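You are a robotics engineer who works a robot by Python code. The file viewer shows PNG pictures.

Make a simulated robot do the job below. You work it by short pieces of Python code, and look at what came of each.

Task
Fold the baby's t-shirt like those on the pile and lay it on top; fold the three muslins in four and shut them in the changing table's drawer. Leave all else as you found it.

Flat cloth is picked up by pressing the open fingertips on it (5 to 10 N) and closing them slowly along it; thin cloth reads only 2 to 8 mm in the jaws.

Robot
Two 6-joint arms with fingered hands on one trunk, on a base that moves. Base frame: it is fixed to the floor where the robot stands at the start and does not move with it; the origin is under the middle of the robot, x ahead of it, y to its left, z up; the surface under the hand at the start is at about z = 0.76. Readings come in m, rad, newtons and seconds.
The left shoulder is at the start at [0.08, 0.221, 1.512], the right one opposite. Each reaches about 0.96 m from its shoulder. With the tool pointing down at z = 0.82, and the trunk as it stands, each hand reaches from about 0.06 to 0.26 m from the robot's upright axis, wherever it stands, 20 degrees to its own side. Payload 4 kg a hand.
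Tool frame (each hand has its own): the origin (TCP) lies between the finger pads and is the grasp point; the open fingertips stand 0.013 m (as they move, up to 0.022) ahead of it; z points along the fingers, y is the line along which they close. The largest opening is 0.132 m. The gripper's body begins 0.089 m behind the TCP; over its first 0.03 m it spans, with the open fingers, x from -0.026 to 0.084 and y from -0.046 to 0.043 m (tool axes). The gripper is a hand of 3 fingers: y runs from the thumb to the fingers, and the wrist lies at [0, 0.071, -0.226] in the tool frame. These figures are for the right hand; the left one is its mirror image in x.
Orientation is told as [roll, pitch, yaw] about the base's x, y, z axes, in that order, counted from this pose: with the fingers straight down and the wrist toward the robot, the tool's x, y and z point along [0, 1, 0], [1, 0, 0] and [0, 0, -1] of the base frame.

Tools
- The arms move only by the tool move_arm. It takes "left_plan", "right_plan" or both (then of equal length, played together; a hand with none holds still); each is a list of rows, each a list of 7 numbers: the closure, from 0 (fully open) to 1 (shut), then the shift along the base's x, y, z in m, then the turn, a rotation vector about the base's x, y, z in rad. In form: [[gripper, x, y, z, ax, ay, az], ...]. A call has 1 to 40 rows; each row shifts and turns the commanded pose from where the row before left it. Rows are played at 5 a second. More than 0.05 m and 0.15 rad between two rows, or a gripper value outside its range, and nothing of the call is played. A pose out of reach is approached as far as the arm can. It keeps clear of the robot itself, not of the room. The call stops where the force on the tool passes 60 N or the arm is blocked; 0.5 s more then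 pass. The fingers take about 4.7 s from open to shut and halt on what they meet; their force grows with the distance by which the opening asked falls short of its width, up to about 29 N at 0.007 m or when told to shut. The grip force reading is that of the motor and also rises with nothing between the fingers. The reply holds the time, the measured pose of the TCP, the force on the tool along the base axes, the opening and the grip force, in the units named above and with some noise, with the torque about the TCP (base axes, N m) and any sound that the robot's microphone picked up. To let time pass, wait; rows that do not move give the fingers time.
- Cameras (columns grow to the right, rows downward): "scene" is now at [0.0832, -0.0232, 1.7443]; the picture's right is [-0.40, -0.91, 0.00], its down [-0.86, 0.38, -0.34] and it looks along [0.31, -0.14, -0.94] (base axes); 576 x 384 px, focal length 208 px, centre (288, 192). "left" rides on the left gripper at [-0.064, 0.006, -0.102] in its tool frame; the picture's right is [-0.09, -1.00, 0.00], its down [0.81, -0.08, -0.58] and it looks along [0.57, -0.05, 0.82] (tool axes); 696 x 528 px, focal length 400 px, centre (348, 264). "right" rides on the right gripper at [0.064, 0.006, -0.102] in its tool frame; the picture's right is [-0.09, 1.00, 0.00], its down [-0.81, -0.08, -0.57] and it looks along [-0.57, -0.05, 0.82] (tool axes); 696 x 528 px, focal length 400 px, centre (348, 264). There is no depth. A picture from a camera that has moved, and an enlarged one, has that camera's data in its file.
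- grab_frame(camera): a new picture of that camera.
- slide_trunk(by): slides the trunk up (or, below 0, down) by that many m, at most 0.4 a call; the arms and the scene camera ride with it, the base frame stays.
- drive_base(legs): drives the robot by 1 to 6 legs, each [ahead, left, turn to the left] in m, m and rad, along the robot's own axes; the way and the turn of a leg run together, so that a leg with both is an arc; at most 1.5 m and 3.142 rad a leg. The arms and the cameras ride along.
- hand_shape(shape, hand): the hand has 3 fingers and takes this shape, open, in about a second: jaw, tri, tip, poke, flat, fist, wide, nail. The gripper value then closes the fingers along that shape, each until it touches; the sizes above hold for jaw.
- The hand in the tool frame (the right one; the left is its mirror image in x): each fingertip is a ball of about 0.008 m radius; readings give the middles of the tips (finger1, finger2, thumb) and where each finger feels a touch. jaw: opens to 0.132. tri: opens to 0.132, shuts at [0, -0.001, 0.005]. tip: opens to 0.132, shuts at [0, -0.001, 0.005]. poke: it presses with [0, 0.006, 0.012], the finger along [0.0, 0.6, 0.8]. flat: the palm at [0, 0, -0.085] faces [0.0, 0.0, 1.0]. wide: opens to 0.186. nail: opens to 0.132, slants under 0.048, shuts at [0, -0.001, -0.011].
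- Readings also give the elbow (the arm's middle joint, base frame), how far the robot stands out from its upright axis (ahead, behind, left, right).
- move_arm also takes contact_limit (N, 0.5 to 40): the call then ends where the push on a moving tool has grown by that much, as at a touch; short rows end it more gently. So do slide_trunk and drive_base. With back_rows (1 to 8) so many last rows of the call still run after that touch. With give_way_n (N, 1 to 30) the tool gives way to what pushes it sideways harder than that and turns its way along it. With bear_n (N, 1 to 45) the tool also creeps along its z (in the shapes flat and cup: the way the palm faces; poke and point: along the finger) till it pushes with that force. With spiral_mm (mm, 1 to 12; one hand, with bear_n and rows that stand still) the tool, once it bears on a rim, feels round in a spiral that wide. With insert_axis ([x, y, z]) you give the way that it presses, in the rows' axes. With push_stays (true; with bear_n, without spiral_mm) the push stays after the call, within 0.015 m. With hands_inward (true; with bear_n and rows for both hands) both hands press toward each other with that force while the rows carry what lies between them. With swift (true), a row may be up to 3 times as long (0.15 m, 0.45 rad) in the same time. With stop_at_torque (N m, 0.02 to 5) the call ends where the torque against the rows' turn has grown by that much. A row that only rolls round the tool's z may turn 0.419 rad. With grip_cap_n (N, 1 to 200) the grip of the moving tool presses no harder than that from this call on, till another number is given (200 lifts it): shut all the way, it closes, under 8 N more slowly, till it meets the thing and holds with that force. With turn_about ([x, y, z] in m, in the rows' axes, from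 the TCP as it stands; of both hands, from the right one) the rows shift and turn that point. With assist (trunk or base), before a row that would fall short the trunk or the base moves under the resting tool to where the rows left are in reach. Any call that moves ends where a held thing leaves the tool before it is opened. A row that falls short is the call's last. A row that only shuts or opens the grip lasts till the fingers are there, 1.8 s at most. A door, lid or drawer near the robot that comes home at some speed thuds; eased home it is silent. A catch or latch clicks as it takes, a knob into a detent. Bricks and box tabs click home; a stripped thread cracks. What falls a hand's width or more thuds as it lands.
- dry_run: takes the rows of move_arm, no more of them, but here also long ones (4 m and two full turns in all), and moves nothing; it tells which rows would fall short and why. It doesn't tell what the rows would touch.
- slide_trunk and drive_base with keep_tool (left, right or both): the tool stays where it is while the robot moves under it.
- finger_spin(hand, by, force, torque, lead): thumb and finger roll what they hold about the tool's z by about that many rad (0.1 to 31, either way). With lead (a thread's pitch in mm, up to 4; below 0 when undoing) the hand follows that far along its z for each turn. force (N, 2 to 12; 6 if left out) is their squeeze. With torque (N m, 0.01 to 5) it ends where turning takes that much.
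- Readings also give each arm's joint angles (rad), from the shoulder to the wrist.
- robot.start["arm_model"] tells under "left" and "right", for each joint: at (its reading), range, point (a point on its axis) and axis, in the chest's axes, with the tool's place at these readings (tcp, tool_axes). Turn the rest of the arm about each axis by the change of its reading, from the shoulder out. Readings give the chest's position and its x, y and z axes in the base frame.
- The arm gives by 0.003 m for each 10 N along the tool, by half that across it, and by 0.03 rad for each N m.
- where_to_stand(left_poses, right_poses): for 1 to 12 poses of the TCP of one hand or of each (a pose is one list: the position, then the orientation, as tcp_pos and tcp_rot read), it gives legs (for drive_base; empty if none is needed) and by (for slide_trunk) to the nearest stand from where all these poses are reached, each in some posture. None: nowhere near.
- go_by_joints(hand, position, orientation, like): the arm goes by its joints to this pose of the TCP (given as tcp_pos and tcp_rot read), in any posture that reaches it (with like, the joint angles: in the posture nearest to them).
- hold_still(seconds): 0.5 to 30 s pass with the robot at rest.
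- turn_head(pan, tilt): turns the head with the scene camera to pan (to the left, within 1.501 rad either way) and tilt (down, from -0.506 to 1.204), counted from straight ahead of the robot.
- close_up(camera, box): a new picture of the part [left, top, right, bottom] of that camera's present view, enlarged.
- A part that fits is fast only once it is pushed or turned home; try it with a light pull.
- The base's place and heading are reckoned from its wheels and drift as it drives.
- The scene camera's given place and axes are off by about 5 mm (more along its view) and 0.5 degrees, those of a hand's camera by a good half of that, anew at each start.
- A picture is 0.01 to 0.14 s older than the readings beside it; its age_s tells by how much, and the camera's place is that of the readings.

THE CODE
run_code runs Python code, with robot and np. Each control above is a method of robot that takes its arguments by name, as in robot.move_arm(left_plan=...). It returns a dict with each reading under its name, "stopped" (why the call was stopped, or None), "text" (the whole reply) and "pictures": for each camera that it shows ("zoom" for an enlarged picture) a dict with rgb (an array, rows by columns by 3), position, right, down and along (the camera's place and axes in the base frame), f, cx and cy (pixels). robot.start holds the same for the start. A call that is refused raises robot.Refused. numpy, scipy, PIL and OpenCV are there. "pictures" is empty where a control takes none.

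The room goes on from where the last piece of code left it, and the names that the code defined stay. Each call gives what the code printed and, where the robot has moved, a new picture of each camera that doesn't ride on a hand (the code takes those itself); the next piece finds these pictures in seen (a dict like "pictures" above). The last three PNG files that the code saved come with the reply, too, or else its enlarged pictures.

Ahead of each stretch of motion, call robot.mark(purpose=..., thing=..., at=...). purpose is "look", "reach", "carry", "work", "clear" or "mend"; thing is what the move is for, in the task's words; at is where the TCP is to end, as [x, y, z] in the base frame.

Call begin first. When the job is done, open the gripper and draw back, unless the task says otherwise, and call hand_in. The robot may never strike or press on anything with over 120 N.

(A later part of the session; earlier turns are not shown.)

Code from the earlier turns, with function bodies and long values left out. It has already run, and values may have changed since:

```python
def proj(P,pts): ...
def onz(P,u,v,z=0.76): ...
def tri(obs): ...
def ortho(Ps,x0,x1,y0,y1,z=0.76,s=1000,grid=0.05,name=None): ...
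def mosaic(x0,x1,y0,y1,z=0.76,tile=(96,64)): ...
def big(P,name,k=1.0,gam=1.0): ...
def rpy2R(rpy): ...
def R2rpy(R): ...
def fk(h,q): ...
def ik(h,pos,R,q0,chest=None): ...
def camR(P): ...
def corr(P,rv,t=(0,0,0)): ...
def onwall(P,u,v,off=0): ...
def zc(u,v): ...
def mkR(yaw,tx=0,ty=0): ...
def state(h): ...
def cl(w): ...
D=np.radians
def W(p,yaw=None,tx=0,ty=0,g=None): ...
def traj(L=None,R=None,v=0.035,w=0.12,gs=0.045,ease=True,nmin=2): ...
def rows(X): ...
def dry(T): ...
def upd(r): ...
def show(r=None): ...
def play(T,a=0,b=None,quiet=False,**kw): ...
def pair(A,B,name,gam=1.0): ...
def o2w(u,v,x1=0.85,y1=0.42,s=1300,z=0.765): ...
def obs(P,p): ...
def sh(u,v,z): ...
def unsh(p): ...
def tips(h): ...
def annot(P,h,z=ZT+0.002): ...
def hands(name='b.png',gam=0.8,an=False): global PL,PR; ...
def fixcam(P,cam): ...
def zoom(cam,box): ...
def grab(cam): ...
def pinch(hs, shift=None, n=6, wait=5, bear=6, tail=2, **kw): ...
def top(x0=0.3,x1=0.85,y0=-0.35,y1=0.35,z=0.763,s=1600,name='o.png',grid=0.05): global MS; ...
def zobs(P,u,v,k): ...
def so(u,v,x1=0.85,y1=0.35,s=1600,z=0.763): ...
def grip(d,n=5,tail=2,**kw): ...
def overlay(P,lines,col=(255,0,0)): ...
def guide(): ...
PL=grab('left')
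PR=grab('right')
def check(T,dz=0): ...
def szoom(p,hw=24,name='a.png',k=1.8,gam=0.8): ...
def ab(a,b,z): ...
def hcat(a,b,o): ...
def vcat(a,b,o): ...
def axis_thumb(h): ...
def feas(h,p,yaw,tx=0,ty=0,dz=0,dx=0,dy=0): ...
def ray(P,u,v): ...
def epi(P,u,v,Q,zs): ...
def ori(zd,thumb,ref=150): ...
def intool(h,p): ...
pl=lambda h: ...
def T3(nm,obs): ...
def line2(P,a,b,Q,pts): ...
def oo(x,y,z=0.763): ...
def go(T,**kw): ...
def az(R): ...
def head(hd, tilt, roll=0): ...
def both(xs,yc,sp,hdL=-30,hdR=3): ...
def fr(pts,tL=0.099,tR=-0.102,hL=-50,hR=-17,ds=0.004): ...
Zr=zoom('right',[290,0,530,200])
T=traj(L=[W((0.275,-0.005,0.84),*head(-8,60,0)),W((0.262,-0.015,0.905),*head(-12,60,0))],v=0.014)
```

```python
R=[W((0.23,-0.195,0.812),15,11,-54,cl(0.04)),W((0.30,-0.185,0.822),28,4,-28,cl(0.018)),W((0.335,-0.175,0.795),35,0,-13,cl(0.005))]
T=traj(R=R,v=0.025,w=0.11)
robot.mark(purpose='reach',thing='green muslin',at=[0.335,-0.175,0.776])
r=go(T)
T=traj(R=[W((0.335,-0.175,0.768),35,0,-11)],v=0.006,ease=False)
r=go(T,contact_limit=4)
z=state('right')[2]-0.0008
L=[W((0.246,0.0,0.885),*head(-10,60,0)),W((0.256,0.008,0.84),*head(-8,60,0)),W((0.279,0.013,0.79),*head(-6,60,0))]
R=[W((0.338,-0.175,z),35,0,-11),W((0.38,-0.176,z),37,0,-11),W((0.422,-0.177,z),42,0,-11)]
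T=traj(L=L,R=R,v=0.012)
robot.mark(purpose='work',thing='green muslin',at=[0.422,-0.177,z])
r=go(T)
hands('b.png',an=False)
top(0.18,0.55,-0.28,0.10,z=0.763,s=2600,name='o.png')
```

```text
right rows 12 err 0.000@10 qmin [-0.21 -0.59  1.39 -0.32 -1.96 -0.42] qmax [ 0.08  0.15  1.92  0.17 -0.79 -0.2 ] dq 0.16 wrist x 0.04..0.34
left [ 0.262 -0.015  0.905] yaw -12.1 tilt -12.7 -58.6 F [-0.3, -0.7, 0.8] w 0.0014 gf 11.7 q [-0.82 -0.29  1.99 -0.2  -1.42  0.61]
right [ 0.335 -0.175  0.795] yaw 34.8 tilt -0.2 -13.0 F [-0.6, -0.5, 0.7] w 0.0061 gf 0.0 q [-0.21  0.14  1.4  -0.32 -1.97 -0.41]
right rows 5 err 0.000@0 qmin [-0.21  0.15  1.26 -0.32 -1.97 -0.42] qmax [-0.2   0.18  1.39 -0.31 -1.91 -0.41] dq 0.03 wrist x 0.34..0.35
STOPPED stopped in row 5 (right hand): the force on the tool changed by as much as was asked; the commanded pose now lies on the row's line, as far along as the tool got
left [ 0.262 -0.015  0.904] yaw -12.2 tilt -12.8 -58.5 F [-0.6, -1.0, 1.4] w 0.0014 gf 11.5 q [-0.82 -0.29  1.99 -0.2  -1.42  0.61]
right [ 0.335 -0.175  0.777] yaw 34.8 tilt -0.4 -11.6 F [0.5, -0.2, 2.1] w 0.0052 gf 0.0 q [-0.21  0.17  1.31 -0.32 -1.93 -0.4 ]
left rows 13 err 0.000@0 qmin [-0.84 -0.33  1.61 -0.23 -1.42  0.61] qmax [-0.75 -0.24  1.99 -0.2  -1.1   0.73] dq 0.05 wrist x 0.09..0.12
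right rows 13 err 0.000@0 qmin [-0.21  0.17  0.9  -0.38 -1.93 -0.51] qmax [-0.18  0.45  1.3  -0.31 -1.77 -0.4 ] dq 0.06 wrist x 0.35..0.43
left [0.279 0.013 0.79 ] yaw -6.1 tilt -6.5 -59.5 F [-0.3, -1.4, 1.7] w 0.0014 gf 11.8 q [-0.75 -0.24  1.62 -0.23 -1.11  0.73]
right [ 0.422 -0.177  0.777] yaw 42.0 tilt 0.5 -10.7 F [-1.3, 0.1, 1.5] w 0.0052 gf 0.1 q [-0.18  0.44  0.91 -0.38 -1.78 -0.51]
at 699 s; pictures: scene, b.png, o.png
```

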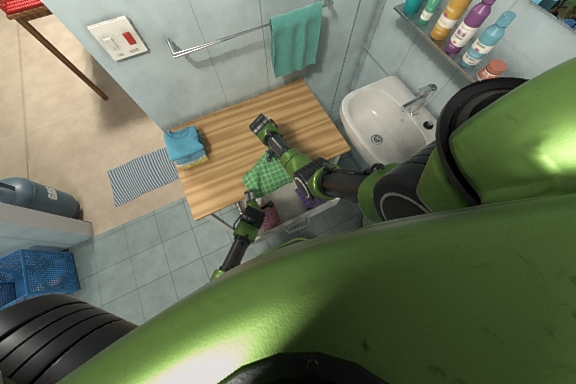

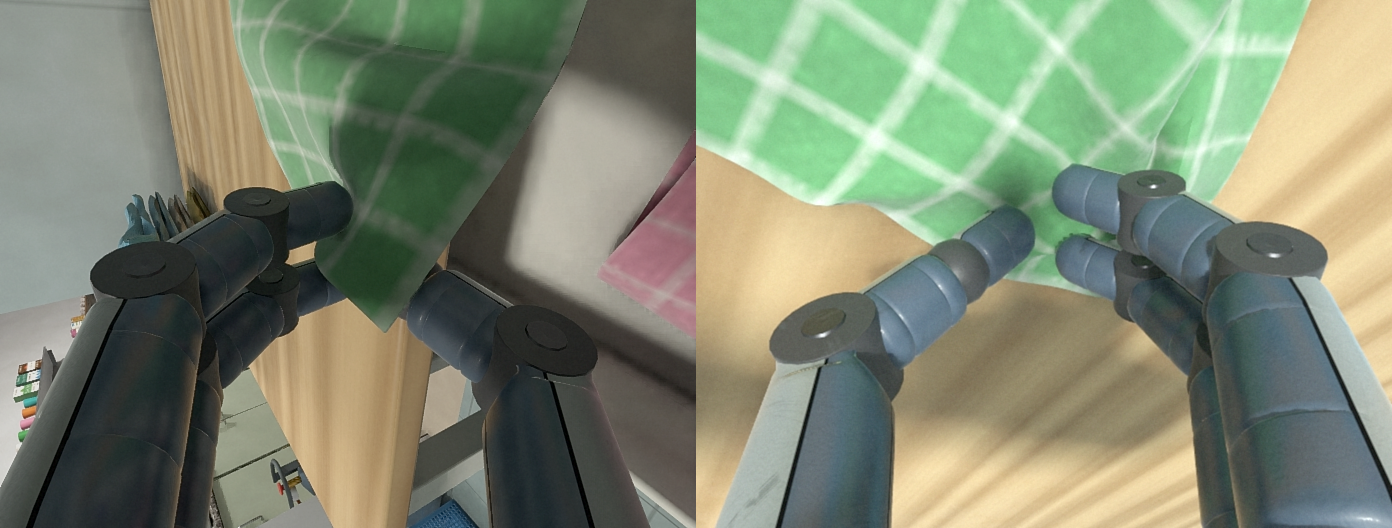

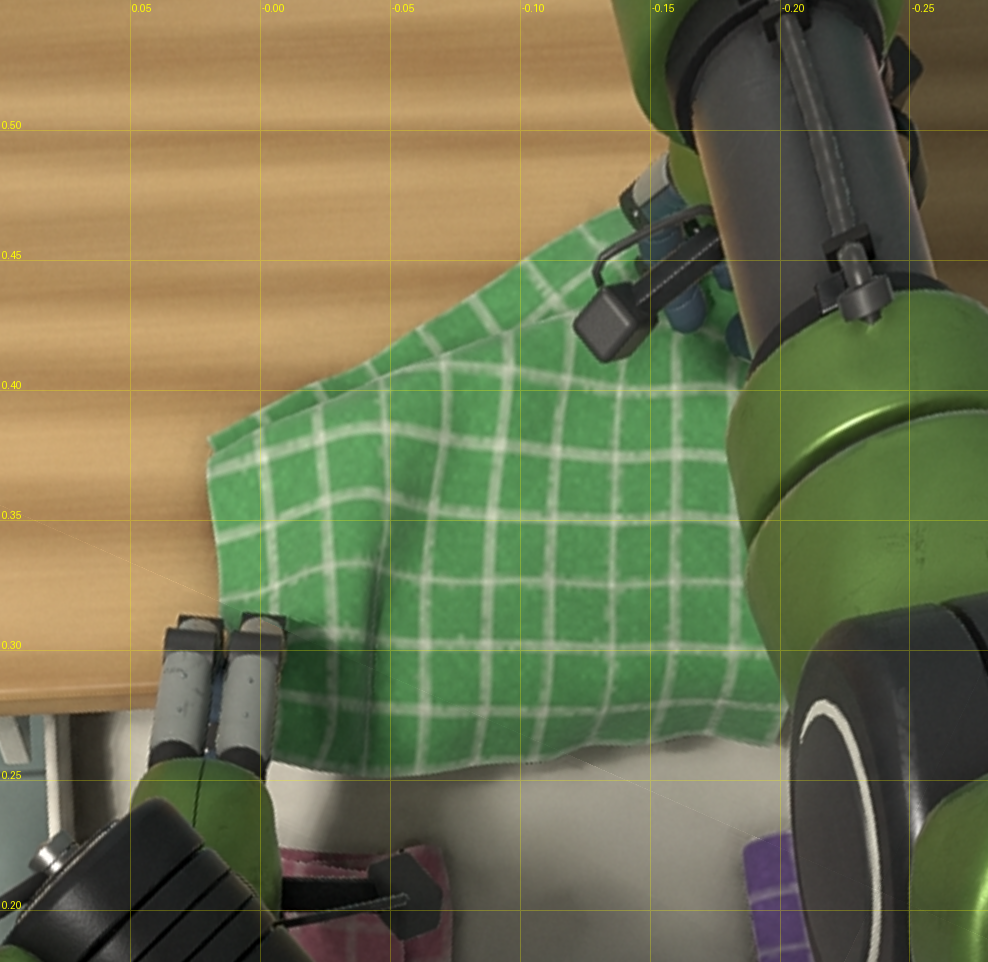

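```python
R=[W((0.415,-0.178,0.803),40,0,-14),W((0.32,-0.185,0.83),22,3,-40,cl(0.04)),W((0.222,-0.186,0.768),*head(6,65,0),cl(0.064))]
T=traj(R=R,v=0.033,w=0.12)
robot.mark(purpose='reach',thing='green muslin',at=[0.275,-0.182,0.762])
r=go(T)
hands('b.png',an=False)
Zr=zoom('right',[270,40,510,260]);big(Zr,'c.png',1.5,0.8)
Z=szoom((0.29,-0.18,0.74),hw=12,name='a.png',k=2,gam=0.7)
```

```text
right rows 14 err 0.000@2 qmin [-0.18 -0.55  0.9  -0.38 -1.86 -0.51] qmax [-0.14  0.45  1.86 -0.02 -0.71  0.04] dq 0.22 wrist x 0.05..0.43
left [0.278 0.013 0.791] yaw -6.1 tilt -6.5 -59.5 F [0.0, -1.3, 1.7] w 0.0014 gf 12.0 q [-0.75 -0.24  1.62 -0.23 -1.11  0.73]
right [ 0.221 -0.186  0.767] yaw 6.1 tilt 6.4 -64.7 F [-1.6, -2.5, 1.1] w 0.0638 gf 0.0 q [-0.16 -0.55  1.7  -0.05 -0.71  0.08]
at 702 s; pictures: scene, b.png, c.png, a.png
```

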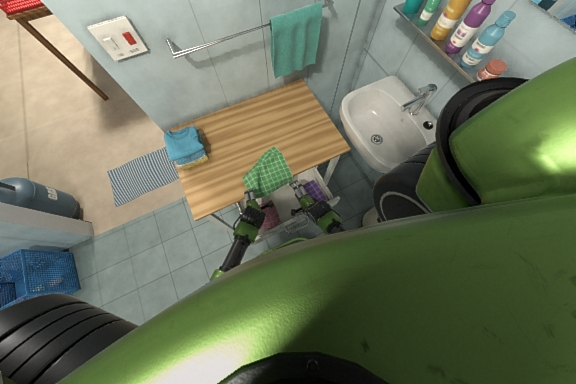

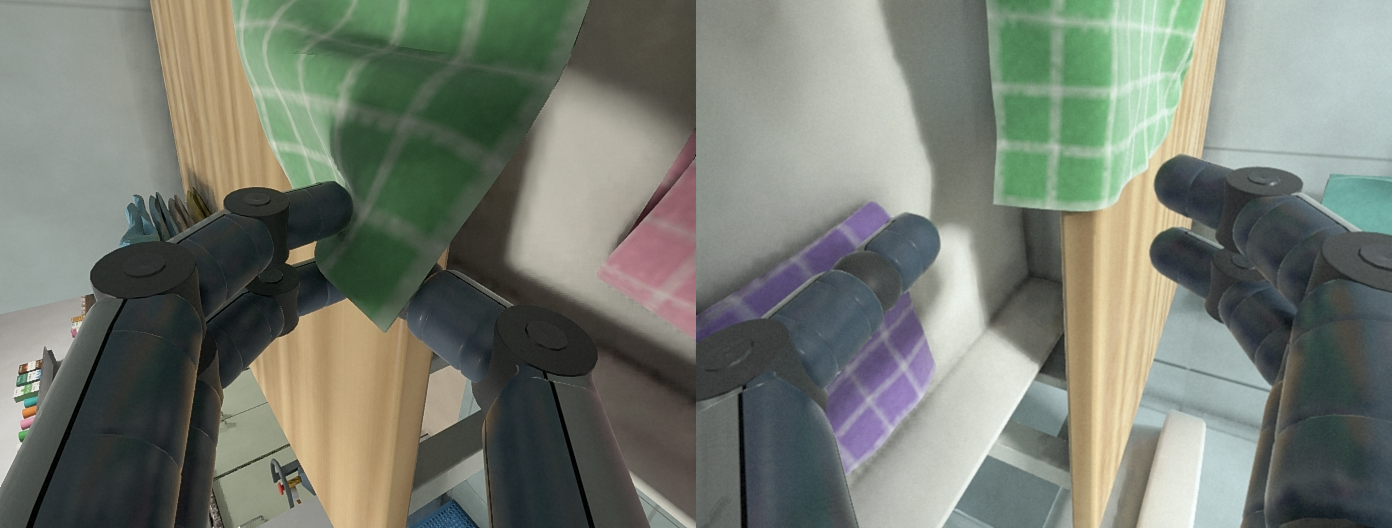

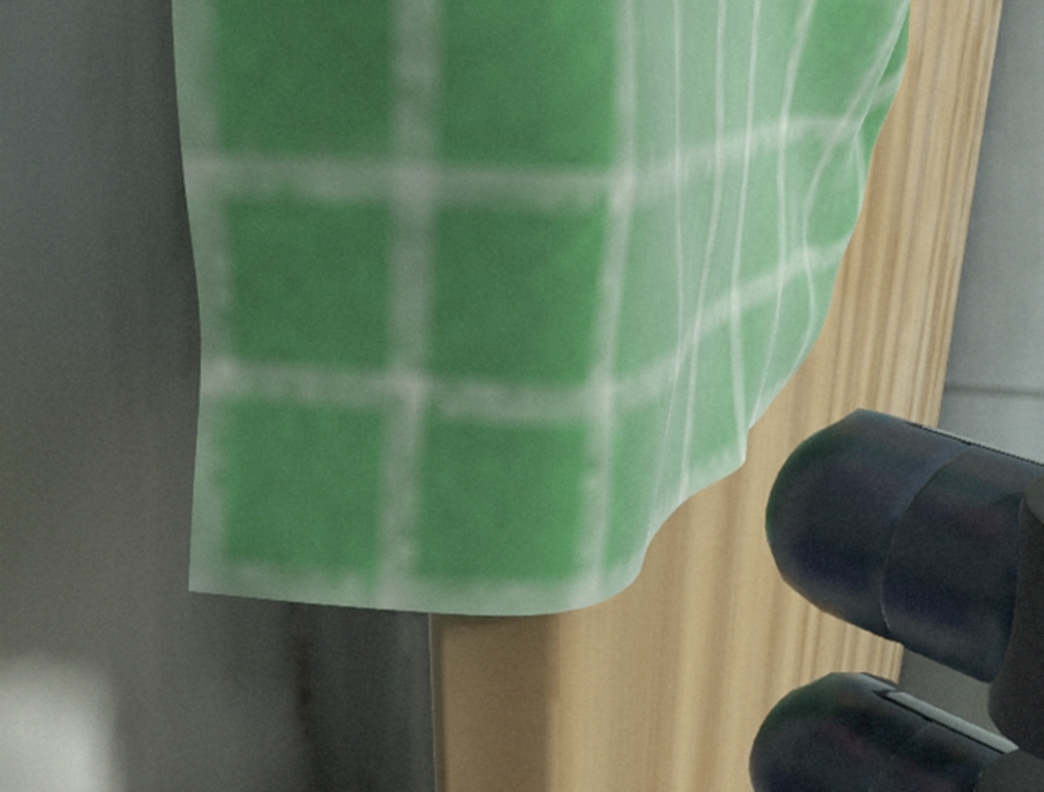

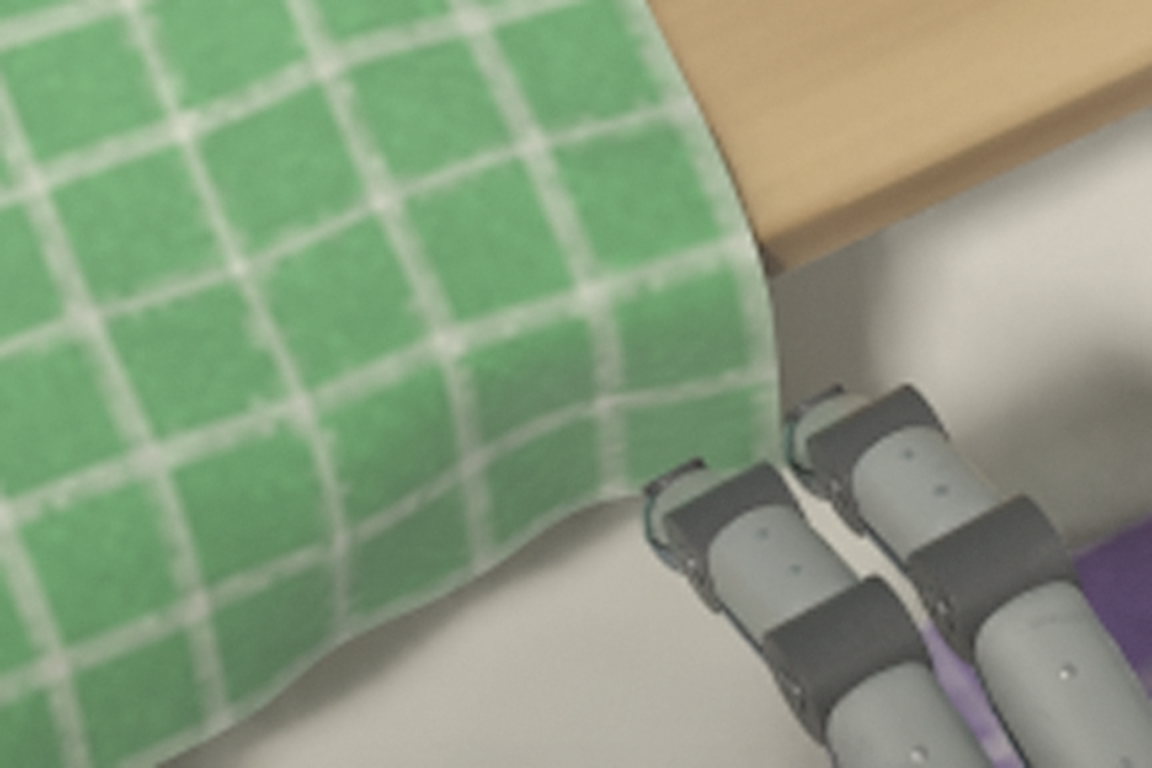

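```python
for nm,a,b in (('hem1',(202,378),(612,495)),('cross',(408,388),(603,405)),('side1',(395,610),(778,378)),('hem2',(185,172),(487,570)),('cross2',(600,400),(590,293))):
    T3(nm,[zobs(Zr,*a,1.5),zobs(Z,*b,2)])
```

```text
hem1 [ 0.289 -0.18   0.708] [0.001 0.001]
cross [ 0.292 -0.18   0.737] [0.001 0.001]
side1 [ 0.285 -0.207  0.737] [0. 0.]
hem2 [ 0.283 -0.155  0.712] [0.002 0.002]
cross2 [ 0.3   -0.182  0.76 ] [0.001 0.001]
at 702 s; pictures: none, as the robot has not moved
```

```python
oR4=head(6,65,0);yr=-0.185
T=traj(R=[W((0.268,yr-0.002,0.745),*oR4,cl(0.078)),W((0.32,yr,0.742),*oR4,cl(0.078))],v=0.018)
r=go(T,contact_limit=6)
hands('b.png',an=False);print(tips('right'))
```

```text
right rows 8 err 0.000@0 qmin [-0.15 -0.55  1.45 -0.04 -0.73 -0.03] qmax [-0.09 -0.28  1.69  0.02 -0.7   0.07] dq 0.05 wrist x 0.05..0.15
left [0.278 0.013 0.791] yaw -6.1 tilt -6.5 -59.5 F [0.1, -1.3, 1.8] w 0.0014 gf 11.7 q [-0.75 -0.24  1.62 -0.23 -1.11  0.73]
right [ 0.321 -0.185  0.742] yaw 6.0 tilt 6.9 -64.6 F [-2.4, -2.4, 1.2] w 0.0774 gf 0.0 q [-0.09 -0.29  1.45  0.02 -0.73 -0.03]
[[ 0.344 -0.169  0.783]
 [ 0.347 -0.195  0.783]
 [ 0.304 -0.186  0.698]]
at 707 s; pictures: scene, b.png
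```

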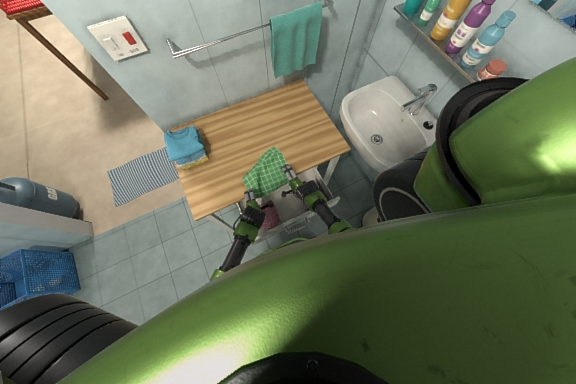

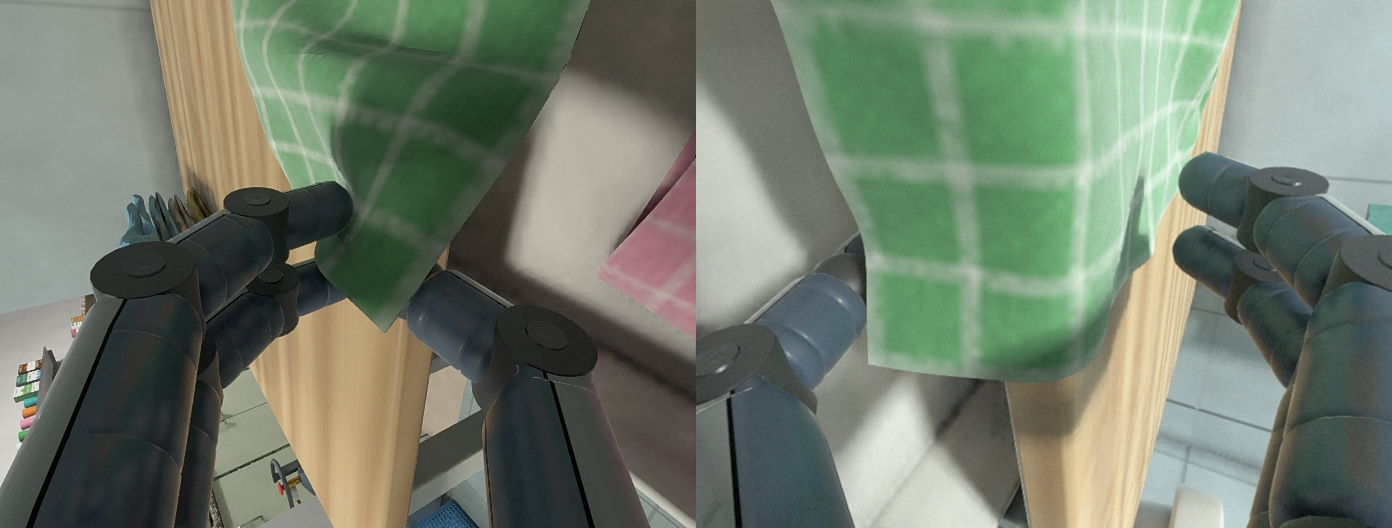

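```python
T=traj(R=[W((0.310,yr,0.754),*oR4,cl(0.063)),W((0.290,yr,0.756),*oR4,cl(0.045)),W((0.273,yr,0.759),*oR4,cl(0.02)),W((0.266,yr,0.759),*oR4,1.0)],v=0.008,gs=0.04)
T['right']=np.vstack([T['right'],T['right'][-1],T['right'][-1]])
r=go(T)
hands('b.png',an=False);print(tips('right'))
top(0.18,0.55,-0.28,0.10,z=0.763,s=2600,name='o.png')
```

```text
right rows 19 err 0.000@3 qmin [-0.11 -0.44  1.45 -0.   -0.76 -0.04] qmax [-0.08 -0.28  1.61  0.02 -0.73  0.  ] dq 0.02 wrist x 0.09..0.15
left [0.278 0.013 0.791] yaw -6.1 tilt -6.5 -59.5 F [-0.2, -1.4, 1.6] w 0.0014 gf 12.2 q [-0.75 -0.24  1.62 -0.23 -1.11  0.73]
right [ 0.266 -0.185  0.759] yaw 5.9 tilt 6.8 -64.6 F [-1.7, -2.8, 1.2] w 0.0 gf 12.0 q [-0.11 -0.44  1.61  0.   -0.74  0.  ]
[[ 0.272 -0.173  0.76 ]
 [ 0.275 -0.197  0.761]
 [ 0.268 -0.186  0.752]]
at 712 s; pictures: scene, b.png, o.png
```

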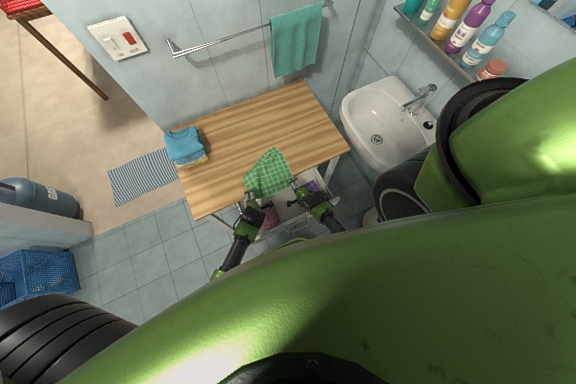

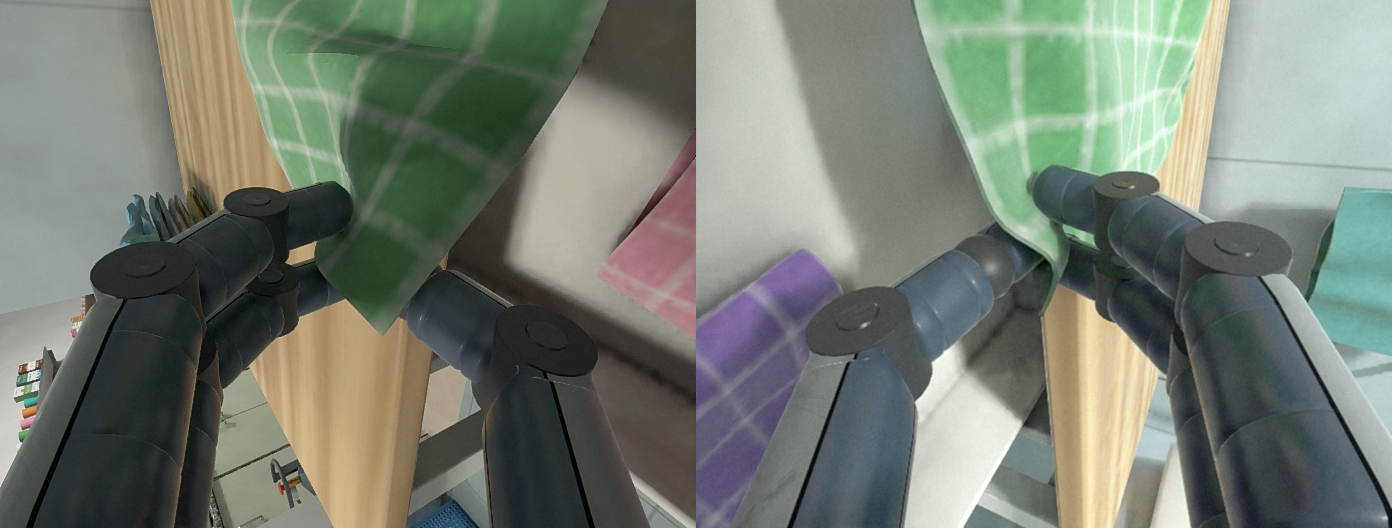

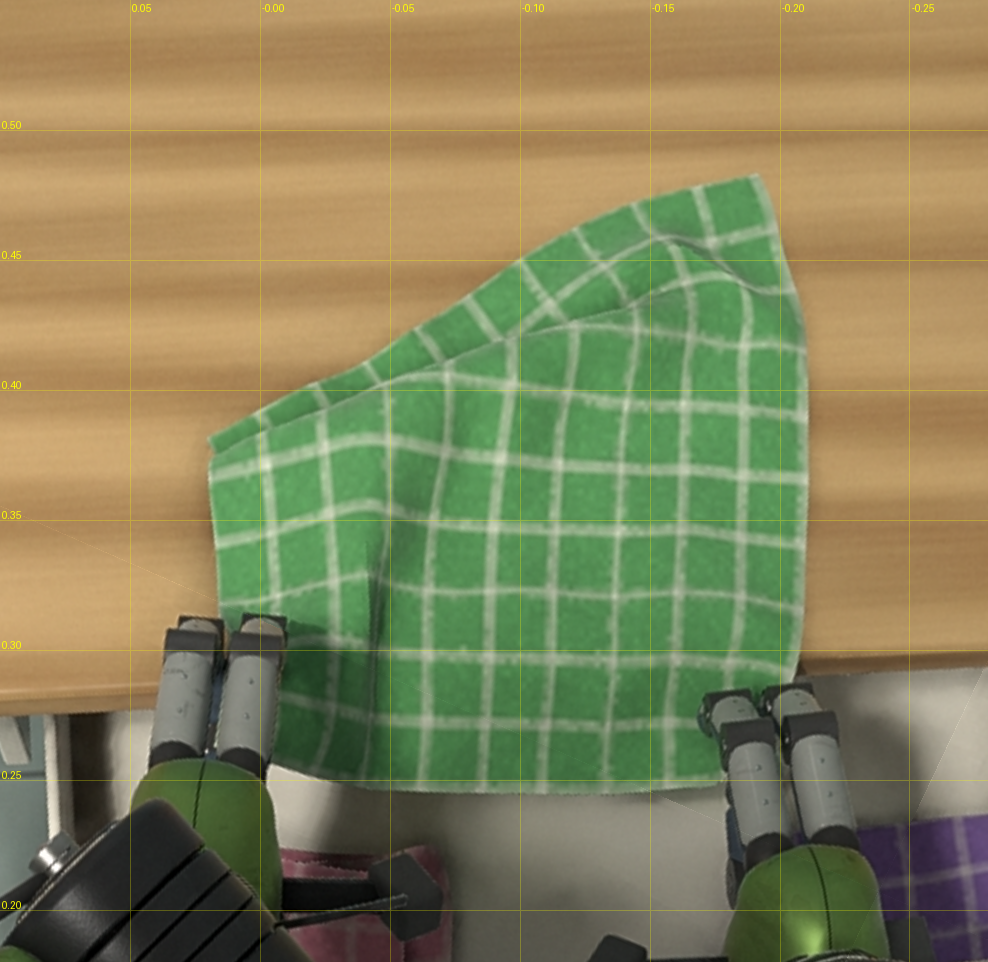

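```python
e1=np.array([np.cos(D(-13)),np.sin(D(-13))]);e2=np.array([-e1[1],e1[0]]);M=np.array([0.328,-0.055])
def fr(pts,tL=0.1045,tR=-0.1045,hL=-24,hR=-8,ds=0.0):
    L=[];R=[]
    for s,h,tilt in pts:
        L.append(W((*(M+(s+ds)*e1+tL*e2),0.763+h),*head(hL,tilt,0)));R.append(W((*(M+(s-ds)*e1+tR*e2),0.763+h),*head(hR,tilt,0)))
    return L,R
L1,R1=fr([(0,0.287,60)])
L=[W((0.285,0.022,0.86),*head(-10,60,0)),W((0.315,0.035,0.97),*head(-17,60,0))]+L1
R=[W((0.275,-0.183,0.85),*head(3,62,0)),W((0.292,-0.171,0.97),*head(-3,60,0))]+R1
T=traj(L=L,R=R,v=0.025)
print(np.linalg.norm(T['left'][:,:3]-T['right'][:,:3],axis=1).round(3))
robot.mark(purpose='work',thing='green muslin',at=list(R1[0][:3]))
r=go(T)
hands('b.png',an=False)
Z=szoom((0.33,-0.055,0.97),hw=55,name='a.png',k=2,gam=0.7)
```

```text
[0.201 0.201 0.202 0.203 0.204 0.206 0.207 0.207 0.207 0.207 0.207 0.208 0.208 0.208 0.209 0.209]
left rows 15 err 0.000@10 qmin [-0.75 -0.3   1.61 -0.23 -1.81 -0.05] qmax [-0.36 -0.1   2.26  0.02 -1.11  0.72] dq 0.07 wrist x 0.12..0.20
right rows 15 err 0.000@14 qmin [-0.37 -0.48  1.61 -0.17 -1.83  0.  ] qmax [-0.11 -0.27  2.41  0.   -0.74  0.43] dq 0.09 wrist x 0.09..0.15
left [0.352 0.046 1.049] yaw -23.7 tilt -24.1 -54.9 F [-0.4, 0.0, 1.6] w 0.0014 gf 11.5 q [-0.36 -0.1   2.26  0.02 -1.81 -0.04]
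right [ 0.305 -0.157  1.05 ] yaw -7.9 tilt -8.5 -59.5 F [-1.0, -2.0, 0.7] w 0.0 gf 12.0 q [-0.37 -0.27  2.42 -0.18 -1.83  0.43]
at 717 s; pictures: scene, b.png, a.png
```

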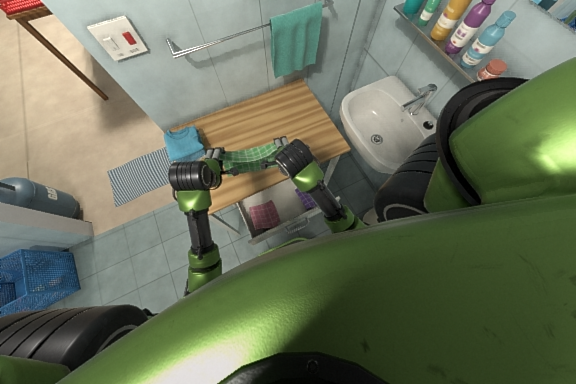

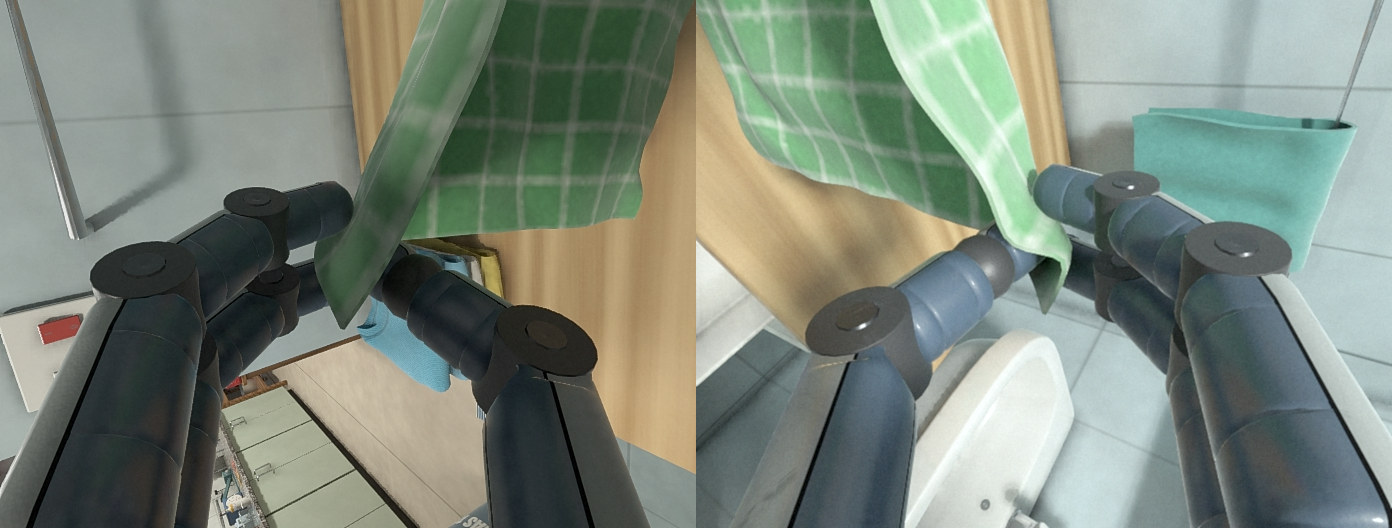

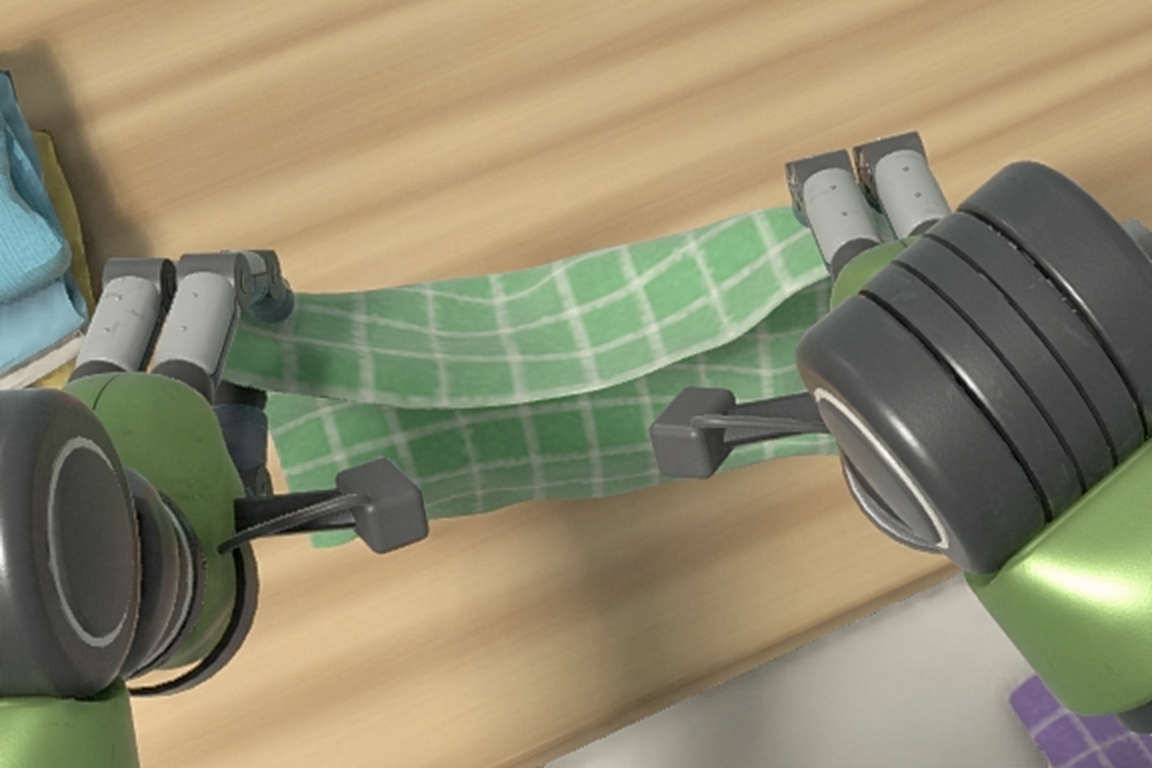

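```python
show()
print(M, e1, e2)
```

```text
left [0.352 0.046 1.049] yaw -23.7 tilt -24.1 -54.9 F [-0.4, 0.0, 1.6] w 0.0014 gf 11.5 q [-0.36 -0.1   2.26  0.02 -1.81 -0.04]
right [ 0.305 -0.157  1.05 ] yaw -7.9 tilt -8.5 -59.5 F [-1.0, -2.0, 0.7] w 0.0 gf 12.0 q [-0.37 -0.27  2.42 -0.18 -1.83  0.43]
[ 0.328 -0.055] [ 0.974 -0.225] [0.225 0.974]
at 717 s; pictures: none, as the robot has not moved
```

```python
P=grab('scene');big(P,'a.png',2,0.8)
hands('b.png')
top(0.1,0.75,-0.4,0.35,name='o.png')
```

```text
at 717 s; pictures: a.png, b.png, o.png
```

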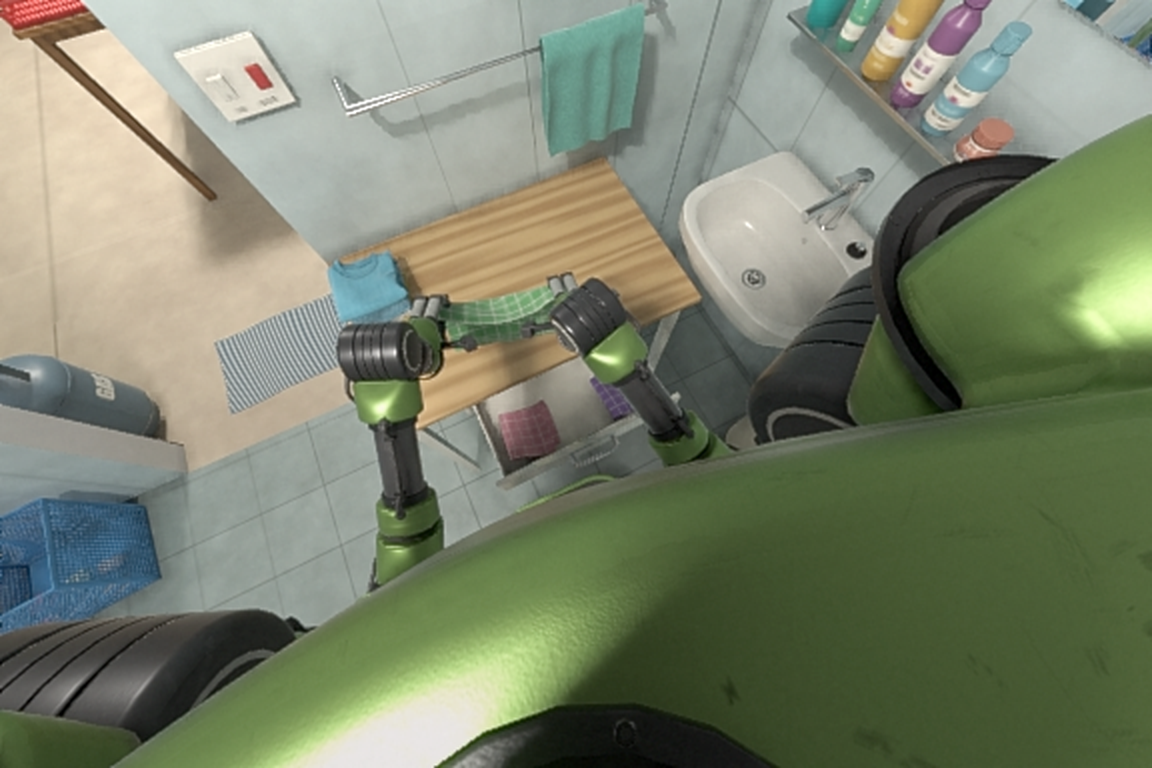

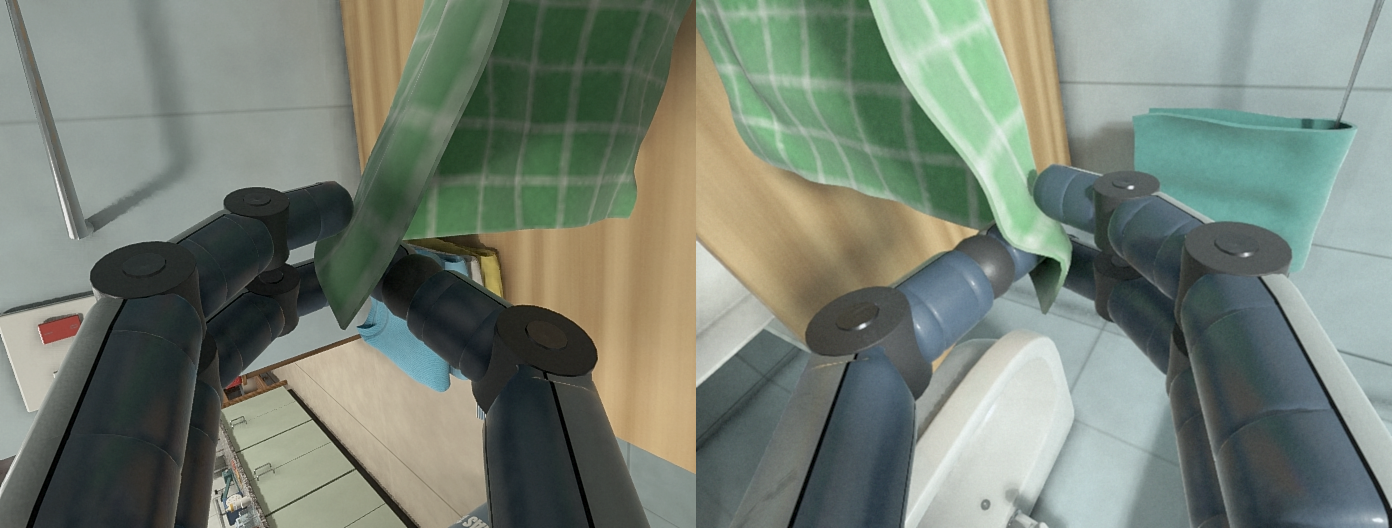

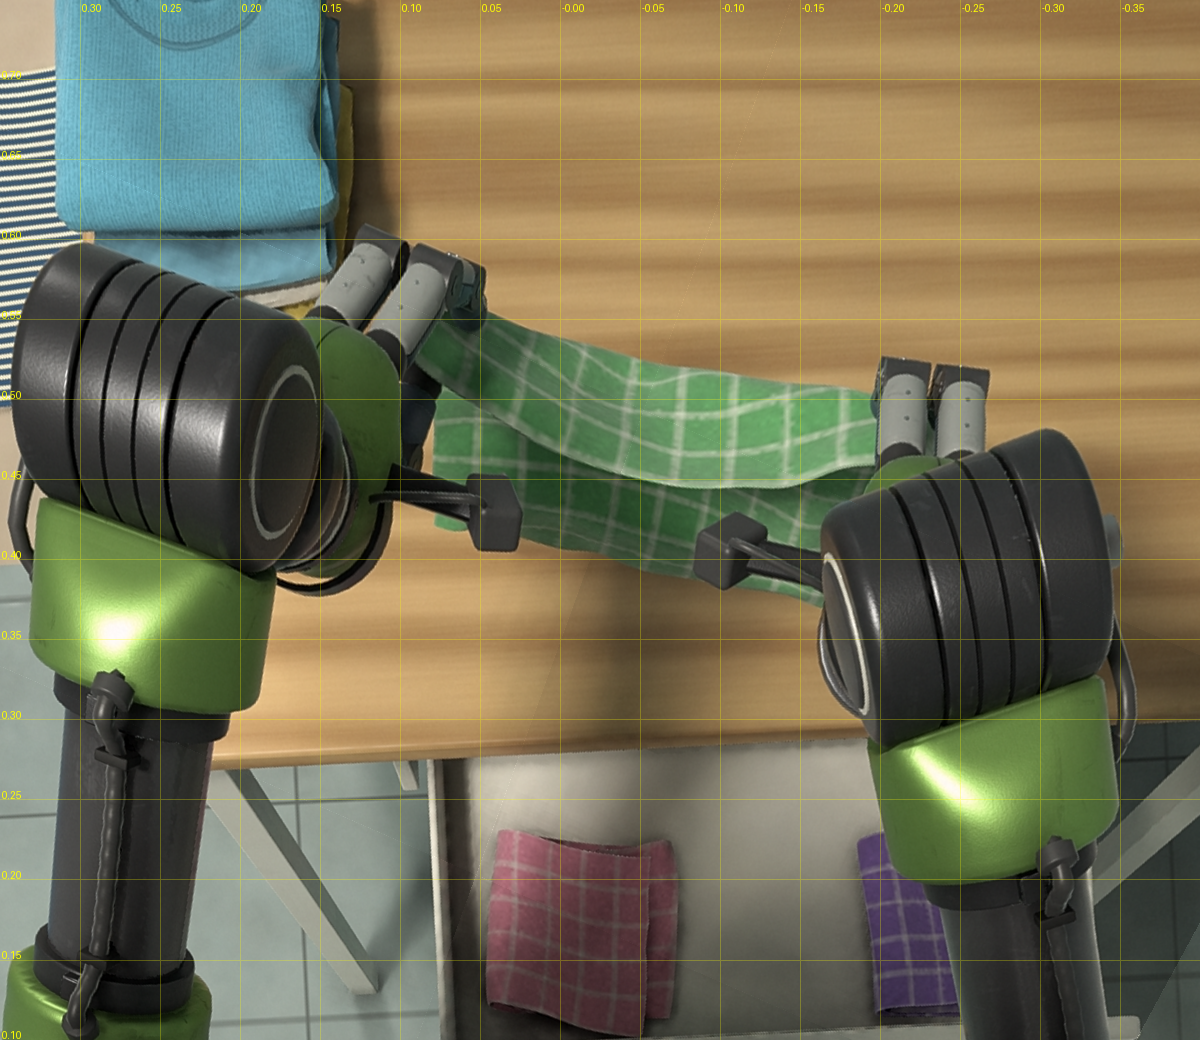

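```python
show()
P=grab('scene');print(P['position'])
```

```text
left [0.352 0.046 1.049] yaw -23.7 tilt -24.1 -54.9 F [-0.4, 0.0, 1.6] w 0.0014 gf 11.5 q [-0.36 -0.1   2.26  0.02 -1.81 -0.04]
right [ 0.305 -0.157  1.05 ] yaw -7.9 tilt -8.5 -59.5 F [-1.0, -2.0, 0.7] w 0.0 gf 12.0 q [-0.37 -0.27  2.42 -0.18 -1.83  0.43]
[-0.08  -0.024  1.675]
at 717 s; pictures: none, as the robot has not moved
```

```python
hands('b.png')
P=grab('scene')
uv,_=proj(P,[0.42,0.077,0.763])
T3('bl',[(P,uv[0],uv[1]),(PL,632,217)])
Z=szoom([0.36,-0.04,0.85],hw=48,name='a.png',k=1.8)
for zz in (0.80,0.82,0.84):
    print(zz,onz(PR,745-696,142,zz).round(3),onz(PL,632,217,zz).round(3),onz(PL,637,155,zz).round(3),onz(PL,690,20,zz).round(3),onz(PR,700-696,45,zz).round(3))
```

```text
bl [0.366 0.067 0.862] [0.001 0.001]
0.8 [ 0.34  -0.167  0.8  ] [0.397 0.08  0.8  ] [0.397 0.038 0.8  ] [ 0.373 -0.036  0.8  ] [ 0.35  -0.112  0.8  ]
0.82 [ 0.332 -0.162  0.82 ] [0.388 0.076 0.82 ] [0.387 0.036 0.82 ] [ 0.365 -0.033  0.82 ] [ 0.342 -0.11   0.82 ]
0.84 [ 0.325 -0.156  0.84 ] [0.378 0.072 0.84 ] [0.378 0.035 0.84 ] [ 0.357 -0.029  0.84 ] [ 0.334 -0.108  0.84 ]
at 717 s; pictures: b.png, a.png
```

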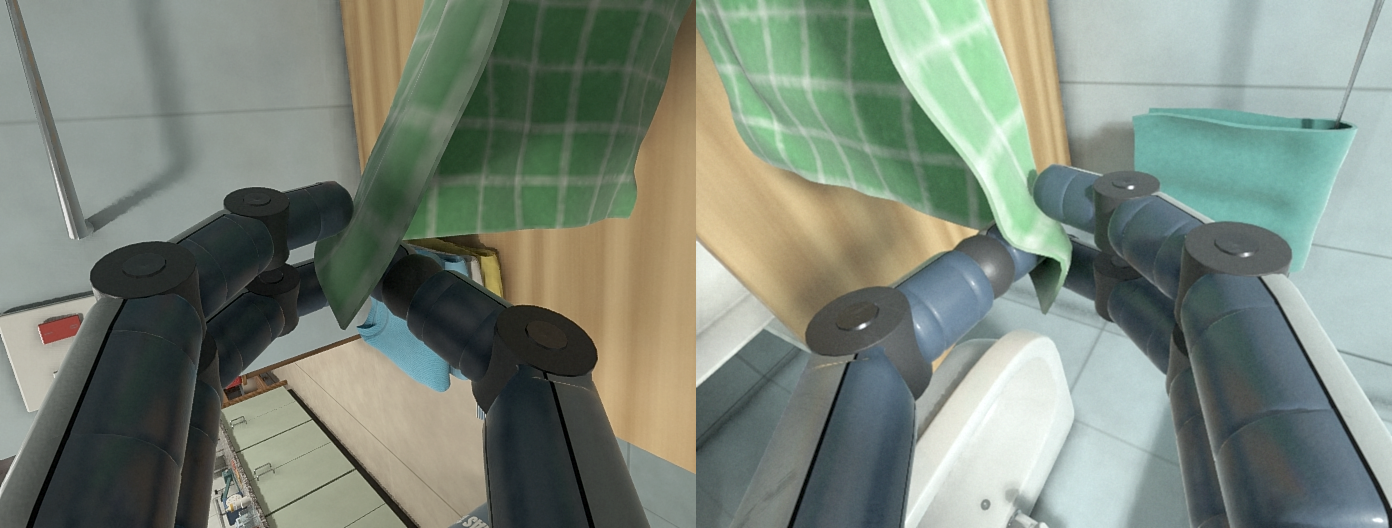

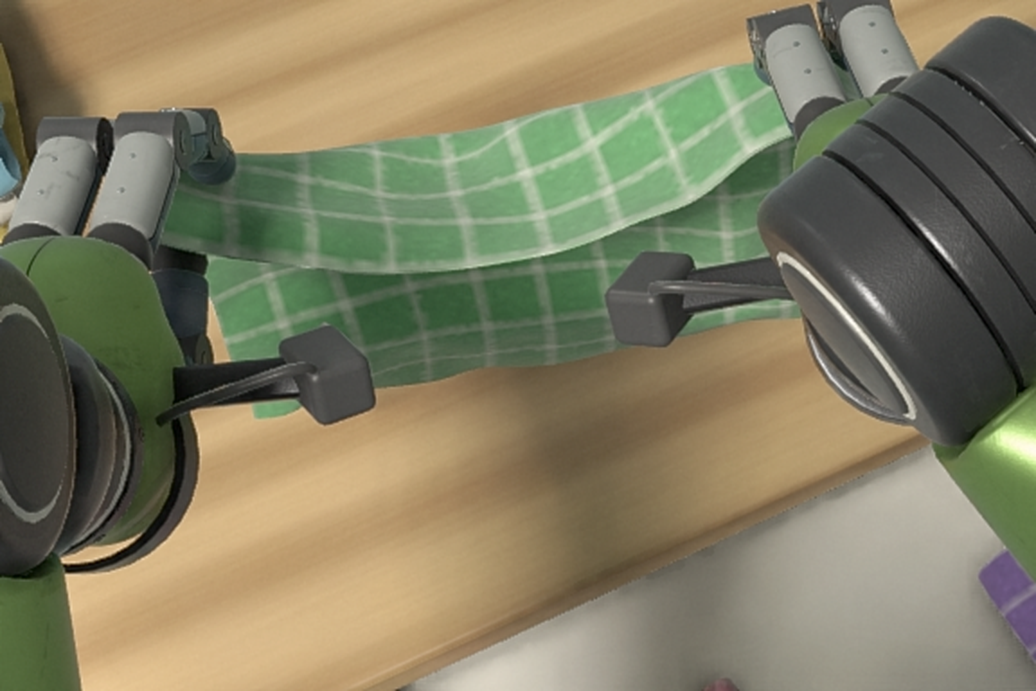

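```python
L,R=fr([(0.005,0.249,59),(0.024,0.214,57),(0.062,0.179,54),(0.114,0.134,50),(0.162,0.096,47),(0.195,0.07,47)])
T=traj(L=L,R=R,v=0.018)
check(T);dry(T)
robot.mark(purpose='work',thing='green muslin',at=[float(x) for x in R[-1][:3]])
r=go(T);show(r)
top(0.25,0.7,-0.3,0.2,s=2200,name='o.png',grid=0.05)
hands('b.png')
```

```text
left rows 19 err 0.000@17 qmin [-0.36 -0.12  0.91  0.01 -1.81 -0.11] qmax [-0.31  0.5   2.25  0.02 -1.29 -0.04] dq 0.11 wrist x 0.21..0.43
right rows 19 err 0.000@3 qmin [-0.37 -0.29  1.31 -0.17 -1.83  0.22] qmax [-0.08  0.23  2.41 -0.03 -1.42  0.44] dq 0.08 wrist x 0.15..0.38
every row is in reach
left fingertips at the last pose, as now bent (base frame): [[0.544, -0.011, 0.836], [0.55, 0.012, 0.834], [0.539, 0.004, 0.83]]
right fingertips at the last pose, as now bent (base frame): [[0.504, -0.189, 0.833], [0.5, -0.213, 0.832], [0.495, -0.2, 0.826]]
left rows 19 err 0.000@17 qmin [-0.36 -0.12  0.91  0.01 -1.81 -0.11] qmax [-0.31  0.5   2.25  0.02 -1.29 -0.04] dq 0.11 wrist x 0.21..0.43
right rows 19 err 0.000@3 qmin [-0.37 -0.29  1.31 -0.17 -1.83  0.22] qmax [-0.08  0.23  2.41 -0.03 -1.42  0.44] dq 0.08 wrist x 0.15..0.38
left [0.541 0.004 0.833] yaw -24.3 tilt -19.2 -43.0 F [-0.2, 0.1, 1.7] w 0.0014 gf 12.2 q [-0.31  0.48  0.94  0.01 -1.3  -0.11]
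right [ 0.495 -0.2    0.832] yaw -8.1 tilt -6.3 -46.4 F [-1.0, -1.5, 1.2] w 0.0 gf 11.7 q [-0.08  0.23  1.32 -0.02 -1.43  0.22]
left [0.541 0.004 0.833] yaw -24.3 tilt -19.2 -43.0 F [-0.2, 0.1, 1.7] w 0.0014 gf 12.2 q [-0.31  0.48  0.94  0.01 -1.3  -0.11]
right [ 0.495 -0.2    0.832] yaw -8.1 tilt -6.3 -46.4 F [-1.0, -1.5, 1.2] w 0.0 gf 11.7 q [-0.08  0.23  1.32 -0.02 -1.43  0.22]
at 722 s; pictures: scene, o.png, b.png
```

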